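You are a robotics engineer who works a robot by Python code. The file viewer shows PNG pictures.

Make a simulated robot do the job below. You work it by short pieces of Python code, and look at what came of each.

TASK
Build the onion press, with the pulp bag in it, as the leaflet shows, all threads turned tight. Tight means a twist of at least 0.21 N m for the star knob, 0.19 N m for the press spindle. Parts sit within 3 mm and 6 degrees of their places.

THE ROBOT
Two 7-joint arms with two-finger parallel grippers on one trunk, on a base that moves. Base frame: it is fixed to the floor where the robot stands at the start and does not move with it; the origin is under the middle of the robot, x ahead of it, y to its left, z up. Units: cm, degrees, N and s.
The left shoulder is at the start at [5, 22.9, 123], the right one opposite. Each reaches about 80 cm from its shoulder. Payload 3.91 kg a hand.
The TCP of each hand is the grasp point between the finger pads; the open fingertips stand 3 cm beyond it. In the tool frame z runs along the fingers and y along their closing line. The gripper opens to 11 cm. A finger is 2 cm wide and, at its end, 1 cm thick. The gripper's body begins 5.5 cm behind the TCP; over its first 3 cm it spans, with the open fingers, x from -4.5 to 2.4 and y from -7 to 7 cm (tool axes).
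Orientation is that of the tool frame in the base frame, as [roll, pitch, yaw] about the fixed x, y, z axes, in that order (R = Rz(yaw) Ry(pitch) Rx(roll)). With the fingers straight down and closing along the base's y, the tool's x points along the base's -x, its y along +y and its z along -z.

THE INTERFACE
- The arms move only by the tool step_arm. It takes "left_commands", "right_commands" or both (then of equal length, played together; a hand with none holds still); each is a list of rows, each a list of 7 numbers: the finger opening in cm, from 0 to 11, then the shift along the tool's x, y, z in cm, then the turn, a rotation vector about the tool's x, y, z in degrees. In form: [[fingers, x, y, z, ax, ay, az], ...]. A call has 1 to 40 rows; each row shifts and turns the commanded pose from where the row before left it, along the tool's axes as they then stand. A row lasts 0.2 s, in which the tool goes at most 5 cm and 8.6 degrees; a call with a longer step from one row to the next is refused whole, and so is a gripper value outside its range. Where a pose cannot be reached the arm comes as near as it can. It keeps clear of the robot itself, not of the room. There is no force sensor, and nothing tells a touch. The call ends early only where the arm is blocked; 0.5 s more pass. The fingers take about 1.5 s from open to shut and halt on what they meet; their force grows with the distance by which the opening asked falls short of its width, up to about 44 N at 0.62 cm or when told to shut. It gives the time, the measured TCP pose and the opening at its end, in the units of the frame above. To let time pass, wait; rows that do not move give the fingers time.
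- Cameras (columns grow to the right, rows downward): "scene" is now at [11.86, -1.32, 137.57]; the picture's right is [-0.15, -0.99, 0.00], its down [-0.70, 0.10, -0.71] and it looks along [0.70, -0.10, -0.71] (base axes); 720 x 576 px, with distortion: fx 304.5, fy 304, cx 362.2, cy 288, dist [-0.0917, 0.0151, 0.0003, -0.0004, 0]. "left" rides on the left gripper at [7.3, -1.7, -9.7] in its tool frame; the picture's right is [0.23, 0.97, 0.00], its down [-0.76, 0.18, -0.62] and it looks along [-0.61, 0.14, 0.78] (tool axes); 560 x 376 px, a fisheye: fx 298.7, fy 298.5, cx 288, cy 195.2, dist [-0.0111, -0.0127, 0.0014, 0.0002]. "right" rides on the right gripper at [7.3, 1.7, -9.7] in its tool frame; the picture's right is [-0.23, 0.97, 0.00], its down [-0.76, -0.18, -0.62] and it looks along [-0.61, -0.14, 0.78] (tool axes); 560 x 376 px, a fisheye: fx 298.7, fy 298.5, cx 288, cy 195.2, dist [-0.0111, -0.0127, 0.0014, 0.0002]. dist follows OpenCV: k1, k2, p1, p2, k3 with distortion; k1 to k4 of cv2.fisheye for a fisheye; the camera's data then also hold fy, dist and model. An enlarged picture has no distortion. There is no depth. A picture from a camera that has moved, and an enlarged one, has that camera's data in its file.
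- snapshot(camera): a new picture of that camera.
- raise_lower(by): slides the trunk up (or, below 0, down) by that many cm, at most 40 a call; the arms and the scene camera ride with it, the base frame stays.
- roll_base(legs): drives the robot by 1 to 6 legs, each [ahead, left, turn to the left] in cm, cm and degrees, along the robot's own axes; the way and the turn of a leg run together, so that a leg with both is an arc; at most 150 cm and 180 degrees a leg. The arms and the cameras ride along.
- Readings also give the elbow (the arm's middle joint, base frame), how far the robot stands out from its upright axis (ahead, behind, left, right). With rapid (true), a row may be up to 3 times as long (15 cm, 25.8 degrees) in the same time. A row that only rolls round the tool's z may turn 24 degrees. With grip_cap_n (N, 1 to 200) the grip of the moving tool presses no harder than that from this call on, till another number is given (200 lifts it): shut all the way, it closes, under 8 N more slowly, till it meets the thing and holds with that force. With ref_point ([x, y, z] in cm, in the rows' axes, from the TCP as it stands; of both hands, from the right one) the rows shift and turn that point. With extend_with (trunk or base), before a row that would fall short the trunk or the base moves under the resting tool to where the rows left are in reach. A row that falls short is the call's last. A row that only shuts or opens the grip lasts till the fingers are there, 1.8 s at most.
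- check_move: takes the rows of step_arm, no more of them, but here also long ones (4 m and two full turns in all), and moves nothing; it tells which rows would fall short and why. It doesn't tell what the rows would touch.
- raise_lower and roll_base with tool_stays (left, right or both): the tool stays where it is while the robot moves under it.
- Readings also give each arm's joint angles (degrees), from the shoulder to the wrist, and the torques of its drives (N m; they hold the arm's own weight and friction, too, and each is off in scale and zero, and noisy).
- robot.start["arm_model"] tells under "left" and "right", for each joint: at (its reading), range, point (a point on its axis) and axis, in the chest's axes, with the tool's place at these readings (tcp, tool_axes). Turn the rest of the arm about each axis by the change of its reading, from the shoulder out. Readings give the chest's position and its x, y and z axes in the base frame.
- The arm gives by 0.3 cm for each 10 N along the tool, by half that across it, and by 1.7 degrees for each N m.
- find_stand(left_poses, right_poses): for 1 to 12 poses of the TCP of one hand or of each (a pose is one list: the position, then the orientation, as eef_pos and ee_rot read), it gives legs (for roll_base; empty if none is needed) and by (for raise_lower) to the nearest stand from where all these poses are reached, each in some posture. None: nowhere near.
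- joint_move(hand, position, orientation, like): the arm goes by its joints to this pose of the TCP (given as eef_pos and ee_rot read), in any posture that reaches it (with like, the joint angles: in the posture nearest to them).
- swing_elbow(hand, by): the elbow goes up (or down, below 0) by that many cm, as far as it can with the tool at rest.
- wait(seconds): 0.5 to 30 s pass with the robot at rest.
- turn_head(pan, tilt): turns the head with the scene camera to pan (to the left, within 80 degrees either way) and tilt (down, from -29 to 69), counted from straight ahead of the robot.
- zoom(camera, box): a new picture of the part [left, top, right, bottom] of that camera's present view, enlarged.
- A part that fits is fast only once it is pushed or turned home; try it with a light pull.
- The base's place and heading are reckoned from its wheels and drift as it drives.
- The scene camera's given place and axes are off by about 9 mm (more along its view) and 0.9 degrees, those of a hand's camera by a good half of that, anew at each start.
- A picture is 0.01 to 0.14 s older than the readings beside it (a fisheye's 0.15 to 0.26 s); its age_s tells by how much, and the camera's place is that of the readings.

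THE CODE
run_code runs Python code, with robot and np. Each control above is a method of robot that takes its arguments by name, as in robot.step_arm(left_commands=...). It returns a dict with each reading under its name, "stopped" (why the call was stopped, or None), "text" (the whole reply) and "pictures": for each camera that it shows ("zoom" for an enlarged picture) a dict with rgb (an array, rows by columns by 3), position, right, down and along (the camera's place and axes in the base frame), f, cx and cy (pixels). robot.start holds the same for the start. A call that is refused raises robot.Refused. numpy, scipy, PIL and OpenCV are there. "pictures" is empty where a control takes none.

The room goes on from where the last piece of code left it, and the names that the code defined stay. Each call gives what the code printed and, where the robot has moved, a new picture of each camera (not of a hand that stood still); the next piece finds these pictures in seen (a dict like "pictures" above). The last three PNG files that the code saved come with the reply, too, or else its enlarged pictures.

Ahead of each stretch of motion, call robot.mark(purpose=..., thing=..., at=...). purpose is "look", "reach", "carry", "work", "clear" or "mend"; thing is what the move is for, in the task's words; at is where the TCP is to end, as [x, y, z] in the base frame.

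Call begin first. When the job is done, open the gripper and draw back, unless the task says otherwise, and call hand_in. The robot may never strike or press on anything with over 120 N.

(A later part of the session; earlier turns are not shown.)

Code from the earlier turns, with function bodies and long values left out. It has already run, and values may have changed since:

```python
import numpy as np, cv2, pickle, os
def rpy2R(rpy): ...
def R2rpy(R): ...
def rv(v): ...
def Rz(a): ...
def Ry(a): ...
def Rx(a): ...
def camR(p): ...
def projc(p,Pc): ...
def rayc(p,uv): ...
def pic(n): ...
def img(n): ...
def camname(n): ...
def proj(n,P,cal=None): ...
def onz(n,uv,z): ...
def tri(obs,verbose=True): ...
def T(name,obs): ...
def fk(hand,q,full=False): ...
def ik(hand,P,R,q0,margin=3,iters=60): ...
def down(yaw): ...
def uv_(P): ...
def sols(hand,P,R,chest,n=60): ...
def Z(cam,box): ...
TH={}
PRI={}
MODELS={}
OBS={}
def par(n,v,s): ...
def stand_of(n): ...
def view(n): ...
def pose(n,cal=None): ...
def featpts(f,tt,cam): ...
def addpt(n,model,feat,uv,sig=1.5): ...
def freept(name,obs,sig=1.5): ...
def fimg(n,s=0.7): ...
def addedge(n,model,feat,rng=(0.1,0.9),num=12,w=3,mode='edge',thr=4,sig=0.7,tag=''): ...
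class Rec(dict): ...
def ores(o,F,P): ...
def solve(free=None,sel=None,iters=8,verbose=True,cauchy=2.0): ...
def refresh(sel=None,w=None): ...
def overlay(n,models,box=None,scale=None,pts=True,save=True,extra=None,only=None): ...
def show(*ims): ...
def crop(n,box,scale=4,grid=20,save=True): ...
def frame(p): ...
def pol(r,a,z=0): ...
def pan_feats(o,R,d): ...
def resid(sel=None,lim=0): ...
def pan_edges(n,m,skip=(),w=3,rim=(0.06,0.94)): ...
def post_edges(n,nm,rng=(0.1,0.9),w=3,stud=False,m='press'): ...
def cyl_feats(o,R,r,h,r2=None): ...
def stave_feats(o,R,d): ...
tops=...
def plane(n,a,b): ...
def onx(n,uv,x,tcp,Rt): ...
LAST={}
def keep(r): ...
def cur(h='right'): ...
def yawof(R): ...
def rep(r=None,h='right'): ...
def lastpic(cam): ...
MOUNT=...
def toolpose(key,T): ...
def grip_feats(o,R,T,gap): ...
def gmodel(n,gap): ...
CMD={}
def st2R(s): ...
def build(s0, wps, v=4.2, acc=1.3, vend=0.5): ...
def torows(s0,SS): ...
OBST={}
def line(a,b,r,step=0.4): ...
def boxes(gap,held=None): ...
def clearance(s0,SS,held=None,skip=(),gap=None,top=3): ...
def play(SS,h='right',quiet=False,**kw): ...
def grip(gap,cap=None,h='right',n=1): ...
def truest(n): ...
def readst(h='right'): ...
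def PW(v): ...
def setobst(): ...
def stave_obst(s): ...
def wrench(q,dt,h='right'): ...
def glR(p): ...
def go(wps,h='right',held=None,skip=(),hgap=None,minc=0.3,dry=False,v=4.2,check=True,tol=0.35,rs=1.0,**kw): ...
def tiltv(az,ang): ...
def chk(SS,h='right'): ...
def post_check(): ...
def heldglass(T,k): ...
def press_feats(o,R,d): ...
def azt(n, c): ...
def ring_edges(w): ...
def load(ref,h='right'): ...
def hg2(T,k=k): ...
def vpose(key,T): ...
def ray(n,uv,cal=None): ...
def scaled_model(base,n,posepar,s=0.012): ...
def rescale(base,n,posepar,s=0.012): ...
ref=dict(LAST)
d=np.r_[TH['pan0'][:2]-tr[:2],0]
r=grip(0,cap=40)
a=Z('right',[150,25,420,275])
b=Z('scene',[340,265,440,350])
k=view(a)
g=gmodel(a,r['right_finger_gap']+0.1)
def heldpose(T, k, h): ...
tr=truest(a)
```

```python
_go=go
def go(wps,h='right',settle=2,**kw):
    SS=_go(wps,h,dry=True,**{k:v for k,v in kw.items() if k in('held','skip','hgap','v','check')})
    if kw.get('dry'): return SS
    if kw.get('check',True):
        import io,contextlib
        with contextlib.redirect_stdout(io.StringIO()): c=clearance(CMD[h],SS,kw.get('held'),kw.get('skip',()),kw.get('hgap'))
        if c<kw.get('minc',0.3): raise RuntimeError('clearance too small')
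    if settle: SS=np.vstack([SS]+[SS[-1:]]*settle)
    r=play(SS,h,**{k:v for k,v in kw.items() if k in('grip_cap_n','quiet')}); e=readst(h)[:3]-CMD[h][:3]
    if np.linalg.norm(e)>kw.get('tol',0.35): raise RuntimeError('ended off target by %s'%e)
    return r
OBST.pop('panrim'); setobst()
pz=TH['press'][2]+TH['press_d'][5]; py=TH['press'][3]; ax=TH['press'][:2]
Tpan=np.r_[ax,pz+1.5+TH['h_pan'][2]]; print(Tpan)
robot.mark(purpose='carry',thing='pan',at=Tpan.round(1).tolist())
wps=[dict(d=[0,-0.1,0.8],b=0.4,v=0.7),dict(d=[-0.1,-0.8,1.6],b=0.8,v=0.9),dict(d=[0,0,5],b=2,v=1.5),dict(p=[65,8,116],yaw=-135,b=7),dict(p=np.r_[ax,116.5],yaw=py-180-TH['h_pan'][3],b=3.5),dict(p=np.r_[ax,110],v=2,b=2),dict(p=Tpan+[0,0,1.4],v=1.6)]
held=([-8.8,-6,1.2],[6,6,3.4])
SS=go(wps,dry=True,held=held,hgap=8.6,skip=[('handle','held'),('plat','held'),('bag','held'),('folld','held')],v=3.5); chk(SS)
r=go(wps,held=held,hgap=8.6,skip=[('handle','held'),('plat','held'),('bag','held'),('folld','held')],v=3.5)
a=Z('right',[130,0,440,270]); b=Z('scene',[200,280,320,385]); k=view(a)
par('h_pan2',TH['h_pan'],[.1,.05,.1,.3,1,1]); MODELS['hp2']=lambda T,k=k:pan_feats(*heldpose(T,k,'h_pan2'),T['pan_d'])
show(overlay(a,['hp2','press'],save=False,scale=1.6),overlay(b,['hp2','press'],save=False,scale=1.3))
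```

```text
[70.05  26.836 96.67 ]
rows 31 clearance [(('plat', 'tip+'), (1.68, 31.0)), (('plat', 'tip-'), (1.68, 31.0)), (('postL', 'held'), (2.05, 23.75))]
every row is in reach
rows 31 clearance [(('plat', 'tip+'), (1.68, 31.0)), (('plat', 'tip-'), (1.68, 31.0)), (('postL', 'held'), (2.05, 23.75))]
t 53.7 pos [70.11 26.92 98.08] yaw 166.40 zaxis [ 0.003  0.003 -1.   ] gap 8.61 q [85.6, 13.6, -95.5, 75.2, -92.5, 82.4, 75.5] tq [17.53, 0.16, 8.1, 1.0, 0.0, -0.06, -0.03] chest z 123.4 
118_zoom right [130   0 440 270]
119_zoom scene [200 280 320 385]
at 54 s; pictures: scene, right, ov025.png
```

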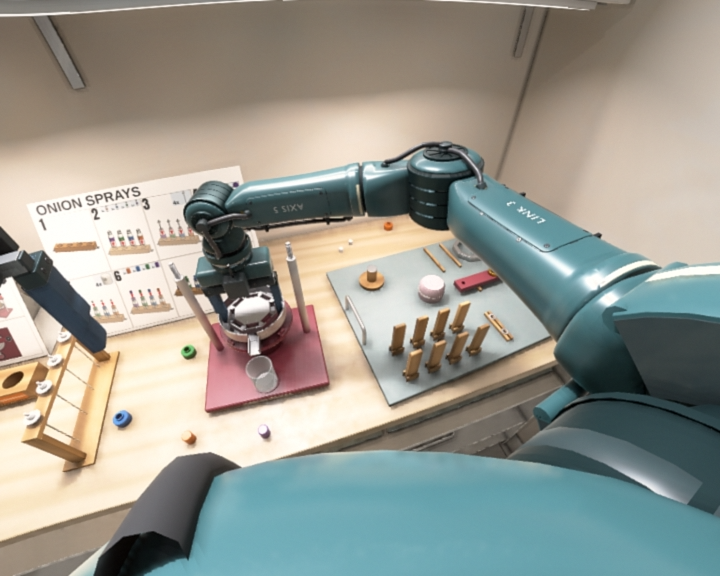

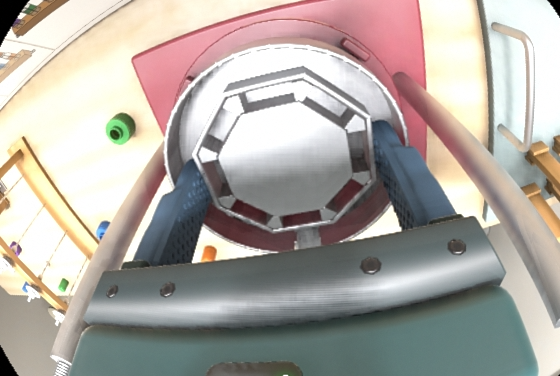

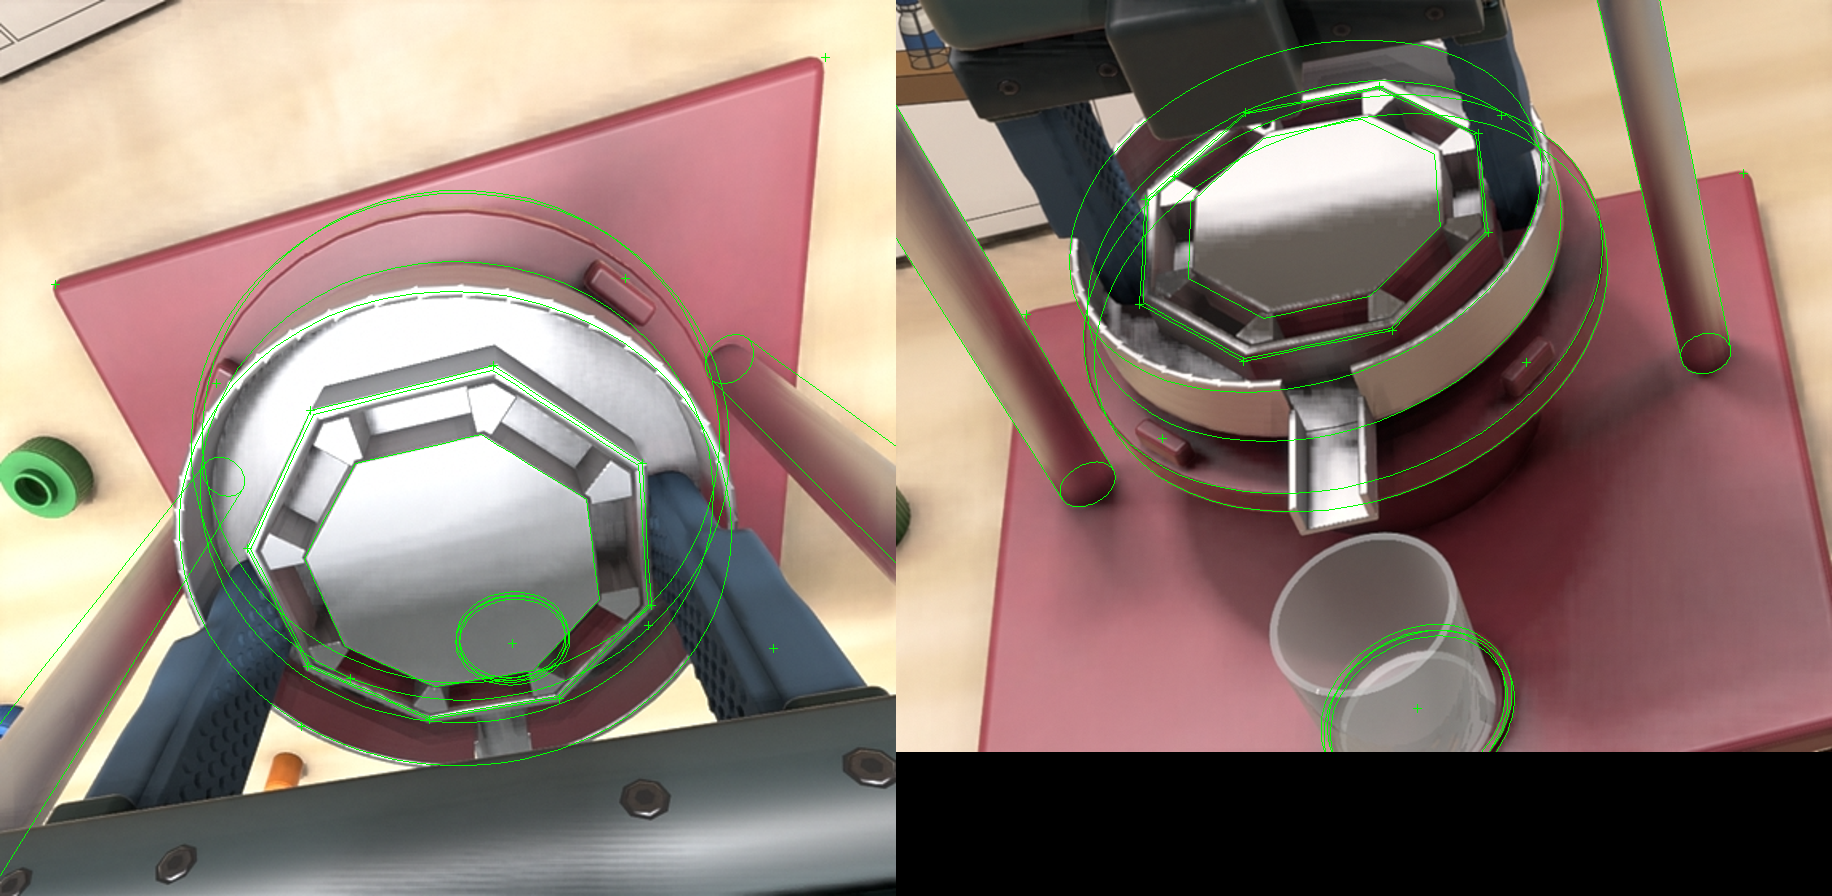

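```python
c=Z('right',[325,20,420,110]); d=Z('right',[60,40,200,376]); e=Z('right',[380,60,560,340]); 
for k_ in [k_ for k_ in OBS if k_[0][:3] in('107',)]: OBS[k_]['sig']*=3
addpt(a,'press','tab3',(622/1.6,293/1.6),1.5)
for f_,uv in dict(tab1=((1162-896)/1.3,440/1.3),tab2=((1528-896)/1.3,364/1.3)).items(): addpt(b,'press',f_,uv,1.5)
for w in (8,3):
    pan_edges(a,'hp2',w=3,rim=[(-0.17,-0.04),(0.04,0.17),(0.35,0.65)]); pan_edges(b,'hp2',skip=(3,5),w=w,rim=[(-0.2,-0.04),(0.04,0.2)])
    post_edges(a,'R',(0.05,0.35),w=w+2); post_edges(a,'L',(0.3,0.6),w=w+2); post_edges(b,'L',(0.03,0.5)); post_edges(b,'R',(0.03,0.5)); post_edges(d,'L',(0.35,0.9),w=w); post_edges(e,'R',(0.1,0.9),w=w)
    solve(verbose=False)
solve(verbose=lambda k:k[:2] in('m_','pa','pr','fi','h_') or k in(view(a),view(b)))
resid(lambda k:k[0] in(a,b,d,e) and k[1]=='press')
print(heldpose(TH,view(a),'h_pan2'),truest(a),CMD['right'])
show(overlay(c,['press'],save=False,scale=1.2),overlay(d,['press'],save=False,scale=1.2),overlay(e,['press'],save=False,scale=1.2))
show(overlay(a,['hp2','press'],save=False,scale=1.6),overlay(b,['hp2','press'],save=False,scale=1.3))
```

```text
121_zoom right [325  20 420 110]
122_zoom right [ 60  40 200 376]
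123_zoom right [380  60 560 340]
n 3095 median |res| px 0.3
  m_scene [-0.392  0.174 -0.568  0.198  0.354  0.309] +- [0.04 0.05 0.07 0.04 0.05 0.04]
  m_left [ 0.14  -0.193 -0.209  0.307 -0.39   0.146] +- [0.07 0.09 0.08 0.1  0.09 0.07]
  m_right [ 0.084  0.119 -0.802 -0.041 -0.185 -0.152] +- [0.01 0.03 0.03 0.05 0.04 0.04]
  pan_d [ 4.289  3.117  5.881  0.531 -1.3    6.05   4.214  0.058] +- [0.01 0.   0.01 0.01 1.   1.   0.   0.  ]
  pan0 [ 64.01    2.318  87.849 -96.963] +- [0.02 0.02 0.04 0.11]
  press_d [ 9.625  2.272  2.419  0.307  6.776  6.569  0.861  6.358  0.489  8.798 19.765 22.616  0.741  0.3   12.68   6.845 10.961] +- [0.02 0.01 0.01 0.   0.01 0.02 0.03 0.02 0.04 0.01 0.08 0.05 0.   0.2  0.16 0.47 0.14]
  press [ 69.958  26.892  86.798 -13.538] +- [0.02 0.02 0.03 0.05]
  fing [0.096 0.973 2.942] +- [0.01 0.01 0.04]
  h_glass [ 2.354 -0.007  4.129  1.084  0.572] +- [0.04 0.01 0.04 0.25 0.23]
  h_glass2 [ 2.312 -0.008  4.098 -0.004  0.724] +- [0.04 0.01 0.04 0.18 0.19]
  h_pan [ 0.062 -0.011  1.811  0.364  0.551 -0.04 ] +- [0.02 0.01 0.04 0.18 0.14 0.15]
  v118_right [ 0.092 -0.066  0.001 -0.027 -0.008  0.053] +- [0.03 0.03 0.03 0.05 0.06 0.05]
  h_pan2 [ 0.045 -0.011  1.841  0.026 -0.12   0.163] +- [0.02 0.01 0.04 0.19 0.14 0.12]
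  v119_scene [-0.005 -0.015  0.005  0.004 -0.01  -0.002] +- [0.03 0.03 0.03 0.05 0.04 0.05]
('118_zoom', 'press', 'tab3') [0.2 0.1]
('119_zoom', 'press', 'tab1') [0.1 0. ]
('119_zoom', 'press', 'tab2') [-0.7 -0.3]
('118_zoom', 'press', 'postRa') (12, np.float64(0.09), np.float64(1.05))
('118_zoom', 'press', 'postRb') (11, np.float64(0.03), np.float64(1.28))
('118_zoom', 'press', 'postLa') (12, np.float64(-0.16), np.float64(0.17))
('118_zoom', 'press', 'postLb') (12, np.float64(0.16), np.float64(1.21))
('119_zoom', 'press', 'postLa') (12, np.float64(0.05), np.float64(0.25))
('119_zoom', 'press', 'postLb') (12, np.float64(0.14), np.float64(0.22))
('119_zoom', 'press', 'postRa') (12, np.float64(0.2), np.float64(0.37))
('119_zoom', 'press', 'postRb') (12, np.float64(-0.01), np.float64(0.08))
('122_zoom', 'press', 'postLa') (11, np.float64(-0.07), np.float64(1.04))
('122_zoom', 'press', 'postLb') (9, np.float64(0.14), np.float64(1.04))
('123_zoom', 'press', 'postRa') (12, np.float64(0.2), np.float64(0.62))
('123_zoom', 'press', 'postRb') (11, np.float64(0.07), np.float64(0.37))
(array([70.015, 26.926, 96.168]), array([[-0.972, -0.235, -0.006],
       [ 0.235, -0.972, -0.004],
       [-0.005, -0.005,  1.   ]])) [  69.964   26.922   98.009 -193.646    0.131   -0.17 ] [  70.05    26.836   98.07  -193.955    0.       0.       0.   ]
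at 54 s; pictures: ov027.png
```

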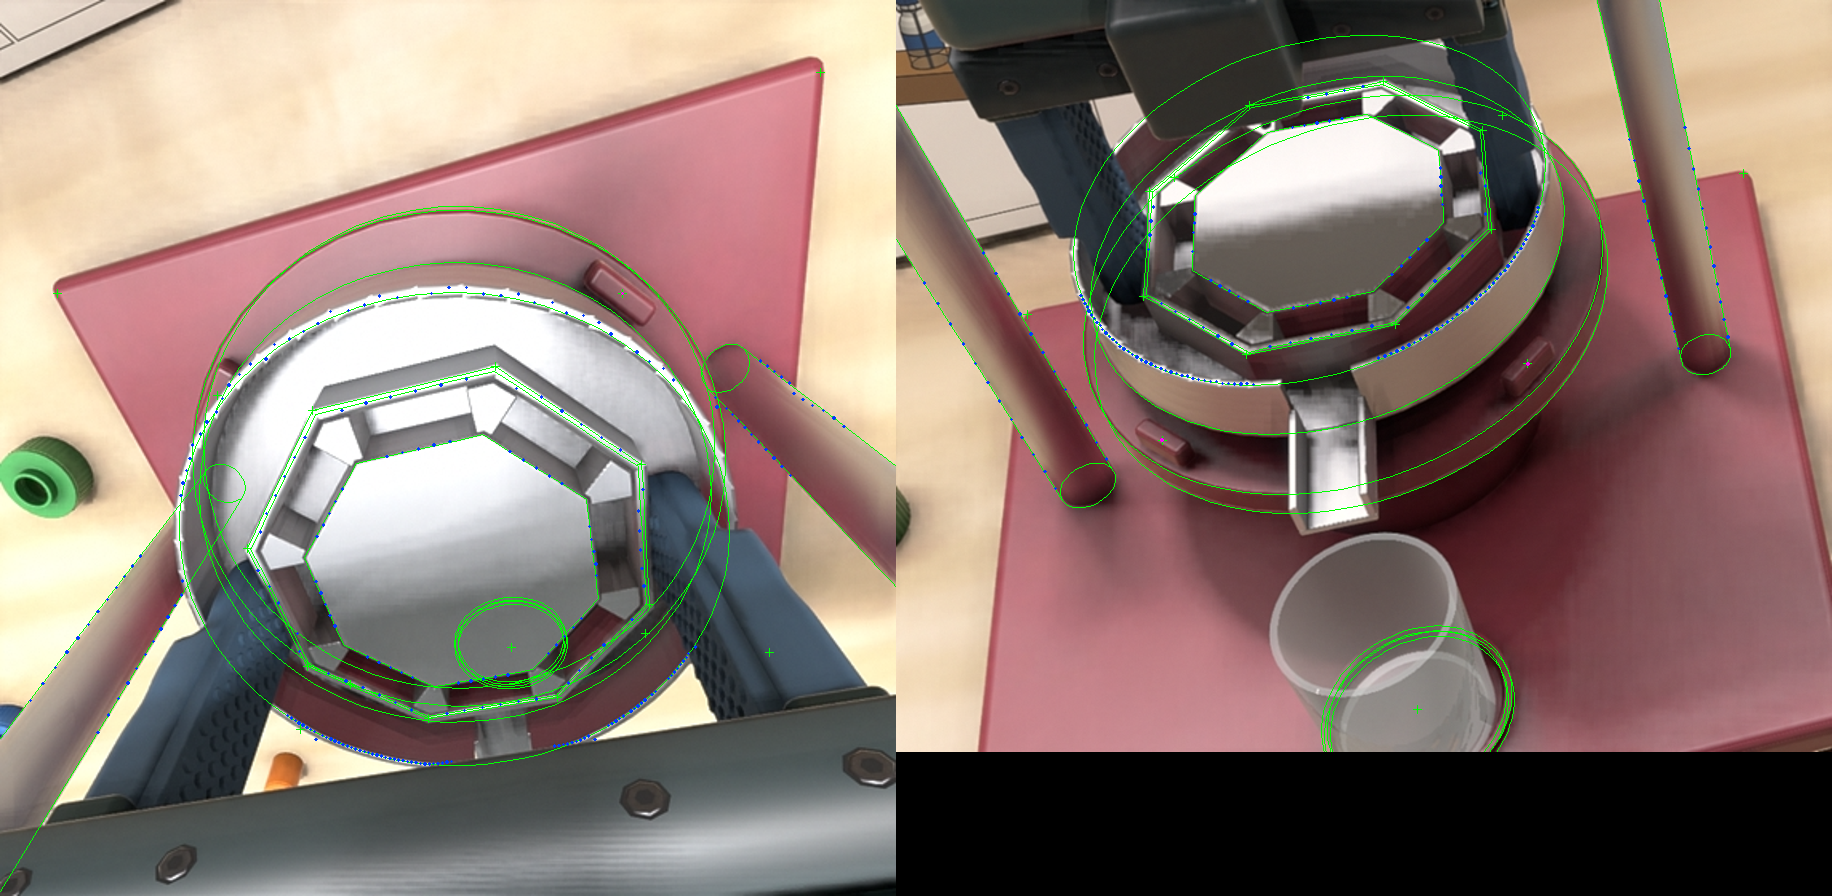

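```python
ref=dict(LAST); o,Rr=heldpose(TH,view(a),'h_pan2'); d=TH['press'][:2]-o[:2]
r=go([dict(d=[d[0],d[1],-0.4],b=0.1,v=0.4),dict(d=[0,0,-0.95],v=0.4)],check=False); print(load(ref),readst()-CMD['right'][:6])
a=Z('right',[130,0,440,270]); b=Z('scene',[200,280,320,385]); k=view(a)
par('h_pan3',TH['h_pan2'],[.03,.02,.05,.2,.5,.5]); MODELS['hp3']=lambda T,k=k:pan_feats(*heldpose(T,k,'h_pan3'),T['pan_d'])
for w in (6,3):
    pan_edges(a,'hp3',w=3,rim=[(-0.17,-0.04),(0.04,0.17),(0.35,0.65)]); pan_edges(b,'hp3',skip=(3,4,5),w=w,rim=[(-0.2,-0.04),(0.04,0.2)])
    post_edges(a,'R',(0.05,0.35),w=w+2); post_edges(a,'L',(0.3,0.6),w=w+2); post_edges(b,'L',(0.03,0.5)); post_edges(b,'R',(0.03,0.5))
    solve(free=[k,view(b),'h_pan3'],sel=lambda q:q[0] in(a,b),verbose=False)
print(heldpose(TH,view(a),'h_pan3'),truest(a),CMD['right'])
show(overlay(a,['press'],save=False,scale=1.6,only=lambda s:s[:3] in('tab','pla')),overlay(b,['hp3'],save=False,scale=1.3,only=lambda s:s in('rim',)))
```

```text
t 55.1 pos [70.12 26.75 96.85] yaw 166.30 zaxis [ 0.002 -0.    -1.   ] gap 8.61 q [84.5, 13.3, -96.1, 74.4, -93.2, 81.6, 75.2] tq [15.8, -0.37, 6.62, 0.73, -0.04, -0.13, -0.07] chest z 123.4 
[-2.296 -2.195  4.63   0.531 -0.304 -0.046] [ 0.127 -0.051  0.13   0.255 -0.024 -0.097]
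125_zoom right [130   0 440 270]
126_zoom scene [200 280 320 385]
(array([69.968, 26.859, 94.94 ]), array([[-0.971, -0.239, -0.001],
       [ 0.239, -0.971, -0.002],
       [-0.   , -0.002,  1.   ]])) [  69.919   26.864   96.772 -193.779   -0.04     0.074] [  69.993   26.801   96.72  -193.955    0.       0.       0.   ]
at 55 s; pictures: scene, right, ov028.png
```

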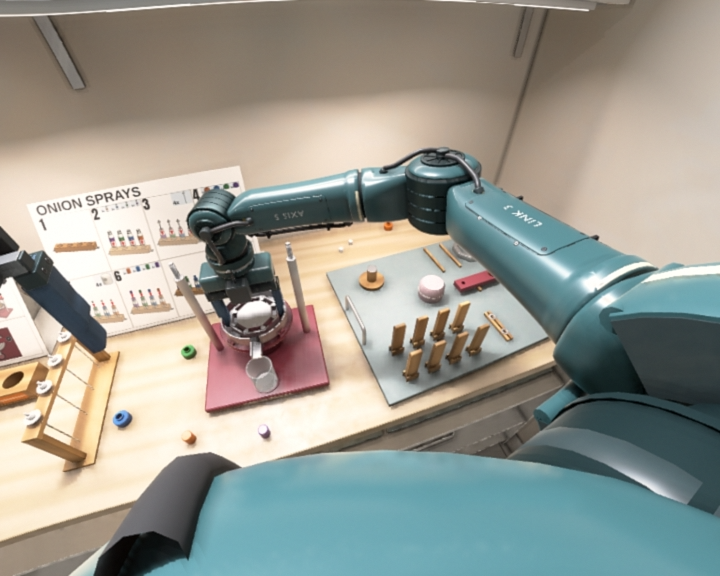

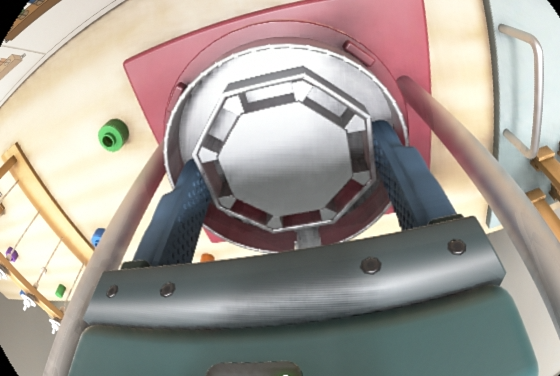

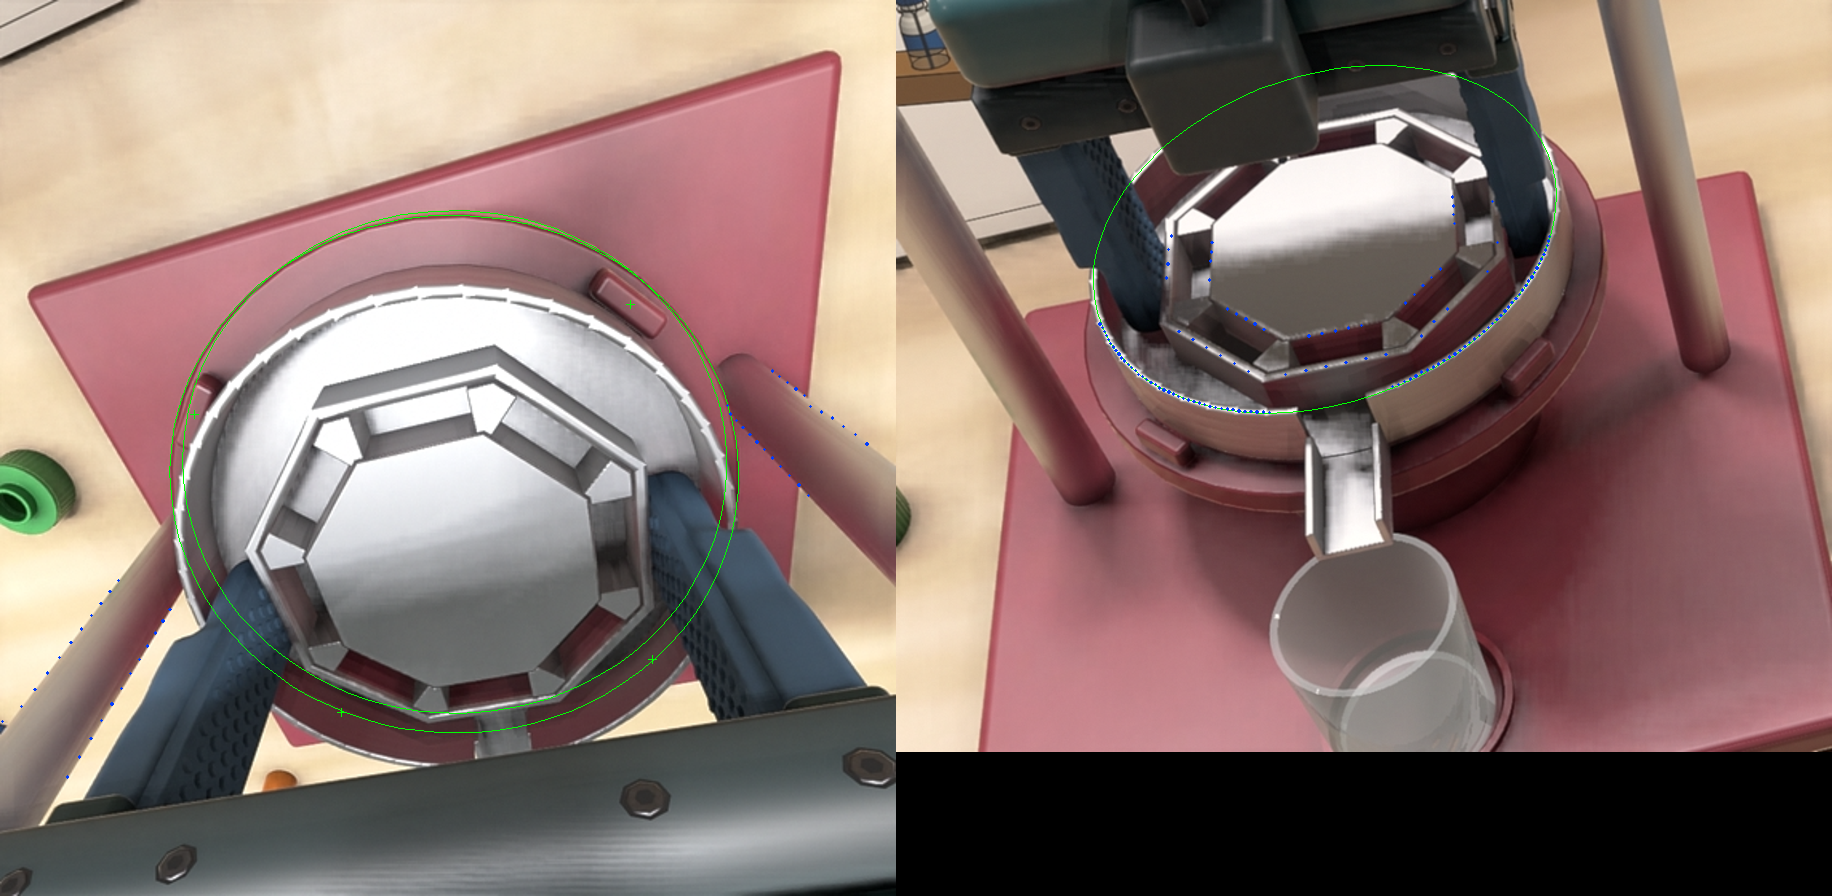

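```python
robot.mark(purpose='clear',thing='pan',at=[70,26.8,101])
r=grip(9.05); 
r=go([dict(d=[0,0,2.2],v=0.8,b=1),dict(d=[0,0,2],v=1.5)],check=False)
a=Z('right',[190,30,380,220]); b=Z('scene',[205,275,310,365]); c=Z('right',[130,0,440,270])
o,Rr=heldpose(TH,view(125),'h_pan3'); par('pan1',[*o,np.degrees(np.arctan2(Rr[1,0],Rr[0,0])),0,0],[.2,.2,.2,2,.15,.15]); MODELS['pan1']=lambda T:pan_feats(*frame(T['pan1']),T['pan_d'])
for w in (7,3):
    pan_edges(a,'pan1',w=w+1,rim=None); pan_edges(b,'pan1',w=w); pan_edges(c,'pan1',skip=range(8),rim=[(-0.17,-0.04),(0.04,0.17),(0.35,0.65)])
    post_edges(c,'R',(0.05,0.35),w=w+2); post_edges(c,'L',(0.3,0.6),w=w+2); post_edges(b,'L',(0.1,0.5)); post_edges(b,'R',(0.1,0.5))
    solve(verbose=False)
print(TH['pan1'],TH['press'],TH['m_right'],truest(a),CMD['right'],TH[view(a)])
show(overlay(a,['pan1'],save=False,scale=2.0,only=lambda s:s[:2] in('oc',),pts=False),overlay(b,['pan1'],save=False,scale=1.2))
```

```text
t 55.7 pos [70.01 26.85 96.48] yaw 166.30 zaxis [ 0.002 -0.    -1.   ] gap 9.04 q [84.4, 13.3, -96.1, 74.4, -93.3, 81.4, 75.2] tq [15.71, 0.16, 6.73, 1.0, 0.01, -0.09, 0.0] chest z 123.4 
t 57.1 pos [ 69.95  26.75 101.03] yaw 166.30 zaxis [ 0.002 -0.    -1.   ] gap 9.04 q [88.2, 14.1, -93.9, 76.4, -90.7, 85.4, 76.0] tq [14.94, -0.64, 6.75, 0.24, -0.02, -0.1, -0.09] chest z 123.4 
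130_zoom right [190  30 380 220]
131_zoom scene [205 275 310 365]
132_zoom right [130   0 440 270]
[ 69.971  26.867  94.965 166.088  -0.021  -0.132] [ 69.979  26.903  86.791 -13.533] [ 0.083  0.114 -0.803 -0.059 -0.169 -0.141] [  69.825   26.846  100.935 -193.789    0.035    0.051] [  69.993   26.801  100.92  -193.955    0.       0.       9.05 ] [ 0.012 -0.053 -0.003 -0.05   0.022 -0.009]
at 57 s; pictures: scene, right, ov029.png
```

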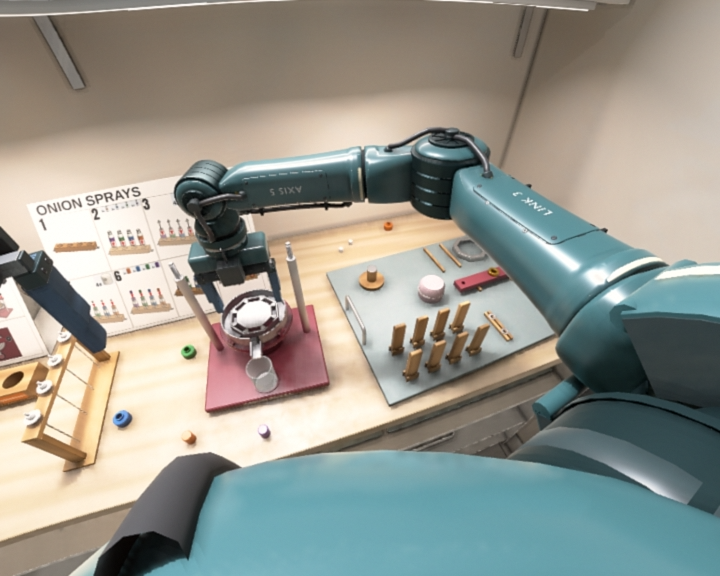

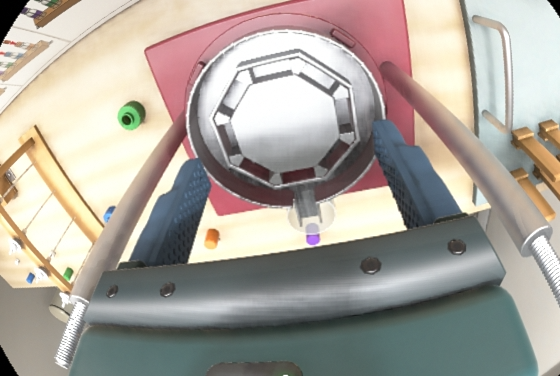

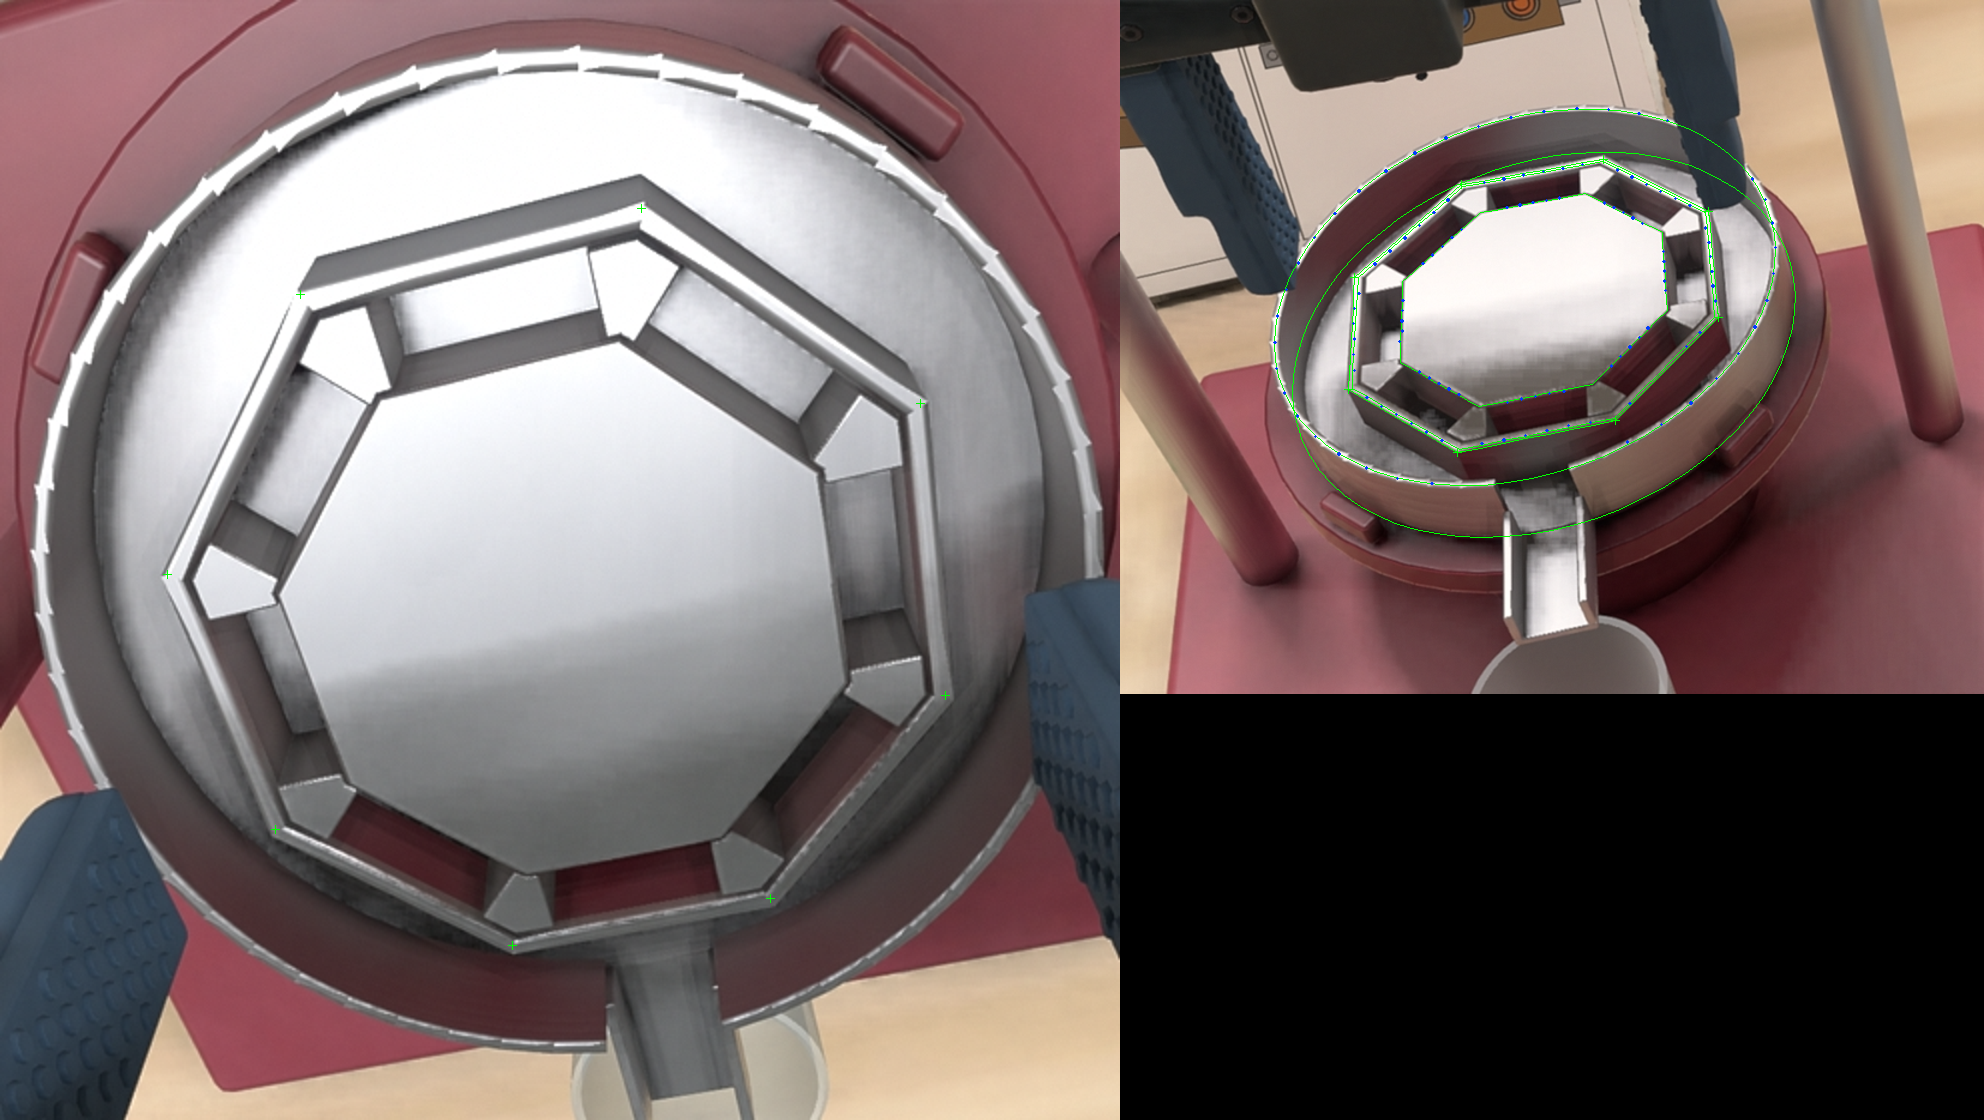

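```python
o,Rr=frame(TH['pan1'])
def inpan(uv,dz=0): return (np.atleast_2d(onz(a,np.array(uv)/2,o[2]+dz))-o)@Rr
print('wedge',inpan([(363,307),(390,388),(588,247),(608,335)]))
print('walltop in/out',inpan([(400,287),(560,244),(400,267),(560,226)]),'inner',inpan([(420,390),(580,348)],0.05))
for dz in(-1.1,-1.2,-1.3): print(dz,inpan([(403,353),(597,309),(317,258),(640,175)],dz))
print('side',inpan([(828,480),(901,465),(851,672),(920,656),(215,618),(273,601),(280,788),(339,775)]))
# stave sizes
def stave_edges(n,m,w=3,top=True,rng=(0.08,0.7),thr=4):
    t,R=pose(n); F=MODELS[m](TH); o=F['tc'][1]; ex=F['typ'][2]-F['typ'][1]; ey=F['txp'][2]-F['txp'][1]
    sx='p' if (t-o)@ex>0 else 'm'; sy='p' if (t-o)@ey>0 else 'm'; ox='m' if sx=='p' else 'p'; oy='m' if sy=='p' else 'p'
    c=0
    for f in ('v'+sx+oy,'v'+ox+sy): c+=addedge(n,m,f,rng,8,w,'edge',thr)
    return c
for w in(4,2):
    for s in tops:
        for n in (46,36,45,2):
            if n==36 and s in('B0','B1','B2','B3'): rng=(0.05,0.4)
            elif n in(45,2): rng=(0.05,0.45)
            else: rng=(0.05,0.7)
            stave_edges(n,'s'+s,w,rng=rng)
    solve(verbose=False)
solve(verbose=lambda k:k[0]=='s' and k[:2]!='sc')
b=Z('scene',[385,295,495,390])
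overlay(b,['s'+s for s in tops],scale=1.8,only=lambda s:s[0]=='v' or s[0]=='b')
```

```text
wedge [[-4.025 -1.195 -0.01 ]
 [-3.188 -1.168 -0.008]
 [-4.06   1.184 -0.009]
 [-3.193  1.2   -0.007]]
walltop in/out [[-4.123 -0.767 -0.01 ]
 [-4.15   0.916 -0.009]
 [-4.304 -0.711 -0.01 ]
 [-4.31   0.955 -0.01 ]] inner [[-3.111 -0.855  0.043]
 [-3.146  0.891  0.043]]
-1.1 [[-3.219 -1.123 -1.108]
 [-3.186  1.089 -1.107]
 [-4.365 -1.735 -1.11 ]
 [-4.37   1.811 -1.11 ]]
-1.2 [[-3.194 -1.141 -1.208]
 [-3.16   1.083 -1.207]
 [-4.346 -1.756 -1.21 ]
 [-4.351  1.811 -1.21 ]]
-1.3 [[-3.168 -1.159 -1.308]
 [-3.135  1.078 -1.307]
 [-4.328 -1.778 -1.31 ]
 [-4.332  1.81  -1.31 ]]
side [[-1.166  3.237 -0.002]
 [-1.153  4.035 -0.002]
 [ 1.211  3.217  0.003]
 [ 1.185  4.04   0.004]
 [-1.142 -3.956 -0.003]
 [-1.19  -3.219 -0.003]
 [ 1.214 -4.012  0.002]
 [ 1.199 -3.222  0.002]]
n 4433 median |res| px 0.28
  stand0 [-0.383 -0.539 -0.199] +- [0.05 0.05 0.06]
  stand1 [0. 0. 0.] +- [0. 0. 0.]
  stave_d [0.755 2.199 8.669 0.12 ] +- [0.01 0.01 1.98 0.  ]
  sF0 [49.143  5.149 94.678 -6.006  0.2    0.428] +- [0.03 0.03 0.07 0.7  0.2  0.29]
  sF1 [48.613  0.49  94.689 -7.15  -0.217  0.296] +- [0.03 0.03 0.07 0.57 0.2  0.28]
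  sF2 [48.081 -4.178 94.691 -6.577 -0.184  0.168] +- [0.03 0.03 0.06 0.56 0.22 0.27]
  sF3 [47.545 -8.85  94.684 -6.473 -0.243  0.01 ] +- [0.03 0.03 0.07 0.54 0.21 0.25]
  sB0 [55.117  4.482 94.57  -6.748  0.165  0.449] +- [0.03 0.02 0.06 1.12 0.32 0.45]
  sB1 [54.565 -0.194 94.611 -6.497 -0.047  0.002] +- [0.03 0.03 0.06 0.58 0.27 0.36]
  sB2 [54.046 -4.869 94.614 -6.808 -0.149 -0.054] +- [0.03 0.03 0.06 0.64 0.34 0.36]
  sB3 [53.509 -9.531 94.632 -6.578 -0.42  -0.186] +- [0.03 0.03 0.06 0.62 0.34 0.34]
134_zoom scene [385 295 495 390]
at 57 s; pictures: ov030.png
```

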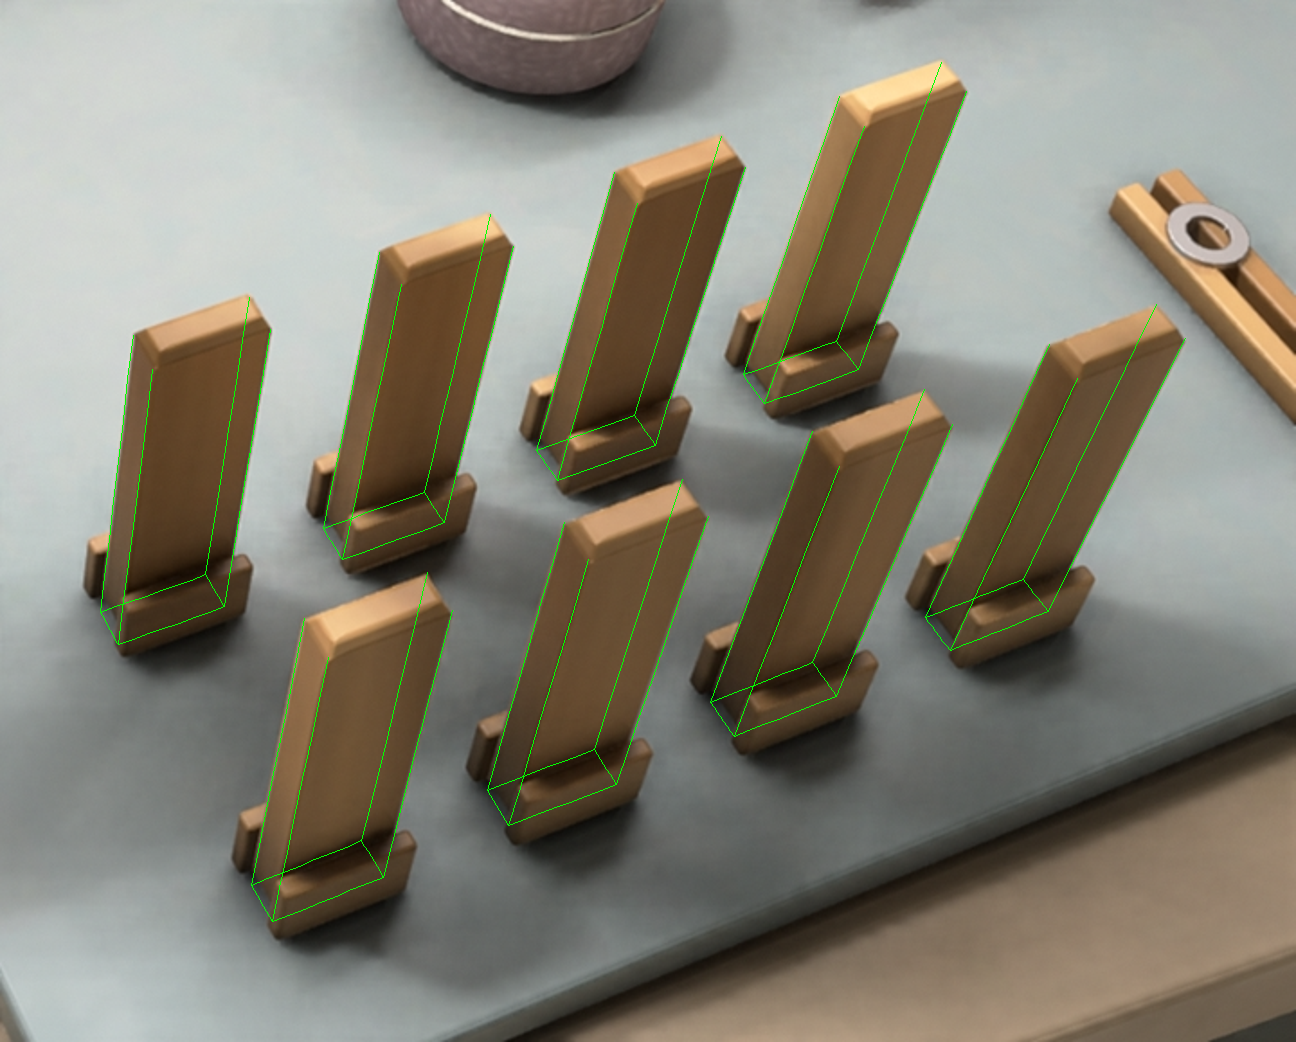

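```python
lib7=r'''
OCC=[]   # (name, origin, R, lo, hi)
def visible(cam,P,ignore=()):
    ok=np.ones(len(P),bool)
    for nm,o,R,lo,hi in OCC:
        if nm in ignore: continue
        a=(cam-o)@R; d=(P-cam)@R; d=np.where(np.abs(d)<1e-9,1e-9,d)
        t1=(np.array(lo)-a)/d; t2=(np.array(hi)-a)/d
        tn=np.minimum(t1,t2).max(1); tf=np.maximum(t1,t2).min(1)
        ok&=~((tn<tf)&(tf>0)&(tn<0.995))
    return ok
STAVES={}   # name -> parameter of a standing stave
def setocc(hv,gap,scene=False,extra=()):
    OCC.clear(); p,R=toolpose(hv,TH); g=gap/2
    Bx={'body':([-2.5,-6,-12],[2.5,6,-5.4]),'f+':([-1.15,g-0.05,-5.5],[1.15,g+1.7,0.9]),'f-':([-1.15,-g-1.7,-5.5],[1.15,-g+0.05,0.9]),'t+':([-1.1,g-0.05,0],[1.1,g+1.15,3.1]),'t-':([-1.1,-g-1.15,0],[1.1,-g+0.05,3.1])}
    if scene: Bx.update({'cam':([5.3,-0.6,-14],[11,4.2,-8.2]),'wrist':([-4.8,-4.8,-26],[7,4.8,-12]),'box':([-4.7,-2,-12],[0,2,-5.4])})
    for n,(lo,hi) in Bx.items(): OCC.append((n,p,R,lo,hi))
    for s,k in STAVES.items():
        o,Rs=frame(TH[k]); OCC.append((k,o,Rs,[-.5,-1.2,-8.4],[.5,1.2,0.1]))
    o,Rp=frame(TH['press']); d=TH['press_d']
    for s,nm in((1,'L'),(-1,'R')): OCC.append(('post'+nm,o,Rp,[-.8,s*d[9]-.8,0],[.8,s*d[9]+.8,d[10]])); OCC.append(('post'+nm,o,Rp,[-.35,s*d[9]-.35,0],[.35,s*d[9]+.35,d[11]]))
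    OCC.extend(extra)
_ae=addedge
def addedge(n,model,feat,rng=(0.1,0.9),num=12,w=3,mode='edge',thr=4,sig=0.7,tag='',ign=None):
    c=_ae(n,model,feat,rng,num,w,mode,thr,sig,tag)
    if c and ign is not None:
        key=(pic(n)['name'],model,feat+tag); o=OBS[key]; t,R=pose(n); ok=visible(t,featpts(MODELS[model](TH)[feat],o['t'],t),ign)
        if ok.sum()<2: OBS.pop(key); return 0
        for q in('q','t','nrm'): o[q]=o[q][ok]
        o['sig']=sig*np.sqrt(max(1,ok.sum()/6)); o['frozen']=True; c=int(ok.sum())
    return c
def refresh(sel=None,w=None):
    for k,o in list(OBS.items()):
        if o['nrm'] is not None and not o.get('frozen') and (sel is None or sel(k)):
            a=dict(o['args'])
            if w: a['w']=w
            addedge(o['n'],o['model'],o['feat'],**a)
def hull_edges(n,m,ign,w=3,thr=3,zmin=None,sig=0.7):
    F={k:f for k,f in MODELS[m](TH).items() if f[0]=='seg'}; U={k:proj(n,np.array([f[1],f[2]])) for k,f in F.items()}; A=np.vstack(list(U.values())); c=0
    for k,u in U.items():
        d=u[1]-u[0]; L=np.linalg.norm(d)
        if L<6: continue
        s=((A-u[0])@np.array([d[1],-d[0]]))/L
        if s.min()>-0.3 or s.max()<0.3:
            lo,hi=(0.06,0.94) if k[0]=='v' else (0.25,0.75)
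            if zmin is not None:
                z0,z1=F[k][1][2],F[k][2][2]
                if z0<zmin: continue
                if z1<zmin: hi=min(hi,(z0-zmin)/(z0-z1))
            c+=addedge(n,m,k,(lo,hi),12 if k[0]=='v' else 5,w,'edge',thr,sig,ign=ign)
    return c
def pan_edges2(n,m,w=3,ign=(),sig=1.0):
    c=0
    for k in range(8):
        c+=addedge(n,m,'om%d'%k,(0.15,0.85),6,w,'ridge',6,sig,ign=ign); c+=addedge(n,m,'ie%d'%k,(0.25,0.75),5,w,'edge',10,sig,ign=ign)
    return c+addedge(n,m,'rim',(0.05,0.95),48,w+1,'ridge',6,sig*0.7,ign=ign)
def post_edges2(n,w=3,rng=(0.3,0.95),m='press'):
    return sum(addedge(n,m,'post'+nm+q,rng,14,w,'edge',4,ign=('post'+nm,)) for nm in 'LR' for q in 'ab')
def ZP(cam,P,mar=8,minsz=None):
    n=lastpic(cam); p=pic(n)
    if cam!='scene':
        pp,R=cur(cam); t=pp+R@MOUNT[cam][0]; Rc=R@MOUNT[cam][1]; m=TH['m_'+cam]; u=projc(p,(np.atleast_2d(P)-(t+Rc@m[:3]))@(Rc@rv(m[3:])))
    else: u=proj(n,P)
    W,H=(720,576) if cam=='scene' else (560,376)
    lo=u.min(0)-mar; hi=u.max(0)+mar; c=(lo+hi)/2; s=np.maximum(hi-lo,minsz or (100 if cam=='scene' else 90))/2
    return Z(cam,[max(0,c[0]-s[0]),max(0,c[1]-s[1]),min(W,c[0]+s[0]),min(H,c[1]+s[1])])
def ringpts(c,r,z=0): return np.array([np.array(c)+pol(r,a,z) for a in range(0,360,30)])
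def rq(ns):
    out=[]
    for n in ns:
        rr=[ores(o,MODELS[o['model']](TH),pose(o['n'])) for k,o in OBS.items() if k[0]==n]
        rr=np.concatenate(rr) if rr else np.zeros(1); out.append('%s: %d pts, med %.2f'%(n[:3],len(rr),np.median(np.abs(rr))))
    print('; '.join(out))
'''
open('/workdir/lib7.py','w').write(lib7); exec(lib7)
for s in tops: STAVES[s]='s'+s; OBST['s'+s]=stave_obst(s)
par('stave_d',[0.78,2.2,8.4,0.15],[.03,.03,.15,.05])
setobst(); OBST['panrim']=np.array([[*(TH['pan1'][:3]+pol(5.9,a,0.4)),0.15] for a in range(0,360,6)])
def slot(k,out=0):
    p=TH['pan1']; th=p[3]+45*k; return p[:3]+pol(3.62+out,th),th
PLAN=[('B0',2,'edge',-103.9),('F0',6,'edge',-103.9),('B1',5,'face',-58.9),('F1',4,'face',-103.9),('B2',3,'face',-148.9),('F2',7,'face',-148.9),('B3',0,'face',-103.9),('F3',1,'face',-58.9)]
for s,k,gm,yaw in PLAN:
    P,th=slot(k); st=np.r_[P[:2],P[2]-1.3+8.4+3-1.6,yaw,0,0,3.4 if gm=='edge' else 2.0]; print(s,k,st[:3],end=' '); clearance(st,[st],top=2)
    q,e=ik('right',st[:3]-[18.76,29.82,123.4],down(yaw),[86,13,-95,75,-92,82,-118-yaw]); print('     ',q.round(),e<0.02)
```

```text
B0 2 [ 69.099  23.355 103.466] rows 1 clearance [(('postR', 'body'), (0.33, 1.0)), (('postL', 'cam'), (2.8, 1.0))]
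      [ 91.  21. -93.  83. -89.  87. -14.] True
F0 6 [ 70.839  30.383 103.466] rows 1 clearance [(('postL', 'body'), (2.4, 0.0)), (('postL', 'cam'), (2.43, 0.0))]
      [ 91.   7. -93.  69. -89.  88. -15.] True
B1 5 [ 73.069  28.739 103.466] rows 1 clearance [(('postL', 'cam'), (2.43, 0.0)), (('postL', 'body'), (3.48, 1.0))]
      [ 90.   7. -93.  64. -88.  88. -65.] True
F1 4 [ 73.483  25.999 103.466] rows 1 clearance [(('postL', 'cam'), (3.81, 1.0)), (('postR', 'body'), (3.95, 1.0))]
      [ 91.  12. -93.  66. -88.  88. -21.] True
B2 3 [ 71.838  23.769 103.466] rows 1 clearance [(('postR', 'body'), (1.34, 0.0)), (('postR', 'fing+'), (4.21, 0.0))]
      [ 91.  17. -93.  75. -89.  88.  26.] True
F2 7 [ 68.099  29.969 103.466] rows 1 clearance [(('postL', 'cam'), (3.13, 1.0)), (('postL', 'body'), (3.39, 0.0))]
      [ 91.  11. -93.  78. -89.  88.  36.] True
B3 0 [ 66.455  27.739 103.466] rows 1 clearance [(('postL', 'cam'), (2.43, 0.0)), (('postR', 'body'), (3.95, 1.0))]
      [ 91.  16. -93.  86. -89.  87.  -7.] True
F3 1 [ 66.869  24.999 103.466] rows 1 clearance [(('postR', 'body'), (1.42, 0.0)), (('postR', 'fing-'), (4.29, 0.0))]
      [ 91.  20. -93.  88. -89.  87. -54.] True
at 57 s; pictures: none, as the robot has not moved
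```

```python
lib8=r'''
OVL=1.6
def pickyaw(s,gm): return -6.6-(180 if gm=='edge' else 90)
def pickgap(gm): return 3.6 if gm=='edge' else 2.6
def meas_pick(s,showit=True):
    m='s'+s; o=TH[m][:3]; pts=np.array([o+[0,0,0.5],o-[0,0,7]]); gap=LAST['right_finger_gap']
    a=ZP('right',pts,mar=32); b=ZP('scene',pts,mar=22); hv=view(a); PRI[hv][1][:]=[.07]*3+[.08]*3
    old=TH[m].copy(); g=gmodel(a,gap)
    for w in (12,5,3):
        setocc(hv,gap); hull_edges(a,m,(m,),w,zmin=88.2)
        for s2,k2 in STAVES.items():
            if s2!=s and np.linalg.norm(TH[k2][:2]-o[:2])<8: hull_edges(a,k2,(k2,),w,zmin=88.2,sig=1.2)
        setocc(hv,gap,True)
        for s2,k2 in STAVES.items():
            if np.linalg.norm(TH[k2][:2]-o[:2])<8: hull_edges(b,k2,(k2,),min(w,4),zmin=88.2)
        solve(free=lambda k:k in(hv,view(b),m,'stave_d'),verbose=False,iters=5)
    tr=truest(a); rq([a,b]); print('stave',TH[m],'moved',TH[m]-old,'dims',TH['stave_d'],'\ntrue',tr,'cmd',CMD['right'],'view',TH[hv])
    if showit: show(overlay(a,[m,g],save=False,scale=1.2,only=lambda q:q[0] in 'vtn' ),overlay(b,[m,g],save=False,scale=1.15,only=lambda q:q[0] in 'vtn'))
    return a,tr
def do_pick(s,gm,tr):
    m='s'+s; o=TH[m][:3]; ref=dict(LAST); d=np.r_[o[:2],o[2]+3-OVL]-tr[:3]; assert np.hypot(*d[:2])<0.6,d
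    yaw=CMD['right'][3]+pickyaw(s,gm)-tr[3]
    go([dict(d=[d[0],d[1],-1.0],yaw=yaw,b=0.3,v=0.9),dict(d=[0,0,d[2]+1.0],v=0.9)],check=False,settle=0,tol=0.3,quiet=True)
    w=load(ref); assert abs(w[2])<5,('contact',w)
    r=grip(0,cap=30); want=2.2 if gm=='edge' else 0.8
    assert abs(r['right_finger_gap']-want+0.08)<0.25,r['right_finger_gap']
'''
open('/workdir/lib8.py','w').write(lib8); exec(lib8)
s,kk,gm,yaw=PLAN[0]; o=TH['s'+s][:3]
robot.mark(purpose='reach',thing='stave',at=np.r_[o[:2],o[2]+1.4].round(1).tolist())
wps=[dict(d=[-1,0,5],b=3,v=2.5),dict(p=PW([-8,-3,21]),gap=3.6,b=5),dict(p=o+[0,0,10],yaw=pickyaw(s,gm),b=3.5),dict(p=o+[0,0,4.5],v=1.6)]
r=go(wps,minc=1.0,v=3.6)
a,tr=meas_pick(s)
```

```text
rows 15 clearance [(('postR', 'fing+'), (1.66, 2.25)), (('sB0', 'tip+'), (1.7, 15.0)), (('sB0', 'tip-'), (1.7, 15.0))]
t 60.6 pos [55.14  4.42 99.  ] yaw 173.40 zaxis [ 0.003 -0.002 -1.   ] gap 3.64 q [85.3, 65.0, -95.7, 124.6, -97.5, 83.0, 66.6] tq [9.28, 0.19, 6.31, 1.46, 0.01, -0.1, -0.01] chest z 123.35 
136_zoom right [241.  68. 331. 178.]
137_zoom scene [348. 286. 448. 386.]
136: 46 pts, med 0.31; 137: 132 pts, med 0.29
stave [55.138  4.459 94.645 -6.589  1.299  1.825] moved [ 0.021 -0.023  0.075  0.158  1.134  1.376] dims [0.762 2.191 8.384 0.142] 
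true [  55.03     4.454   99.061 -186.579   -0.112   -0.13 ] cmd [  55.117    4.482   99.07  -186.6      0.       0.       3.6  ] view [ 0.118 -0.039 -0.038 -0.048 -0.058  0.023]
at 61 s; pictures: scene, right, ov031.png
```

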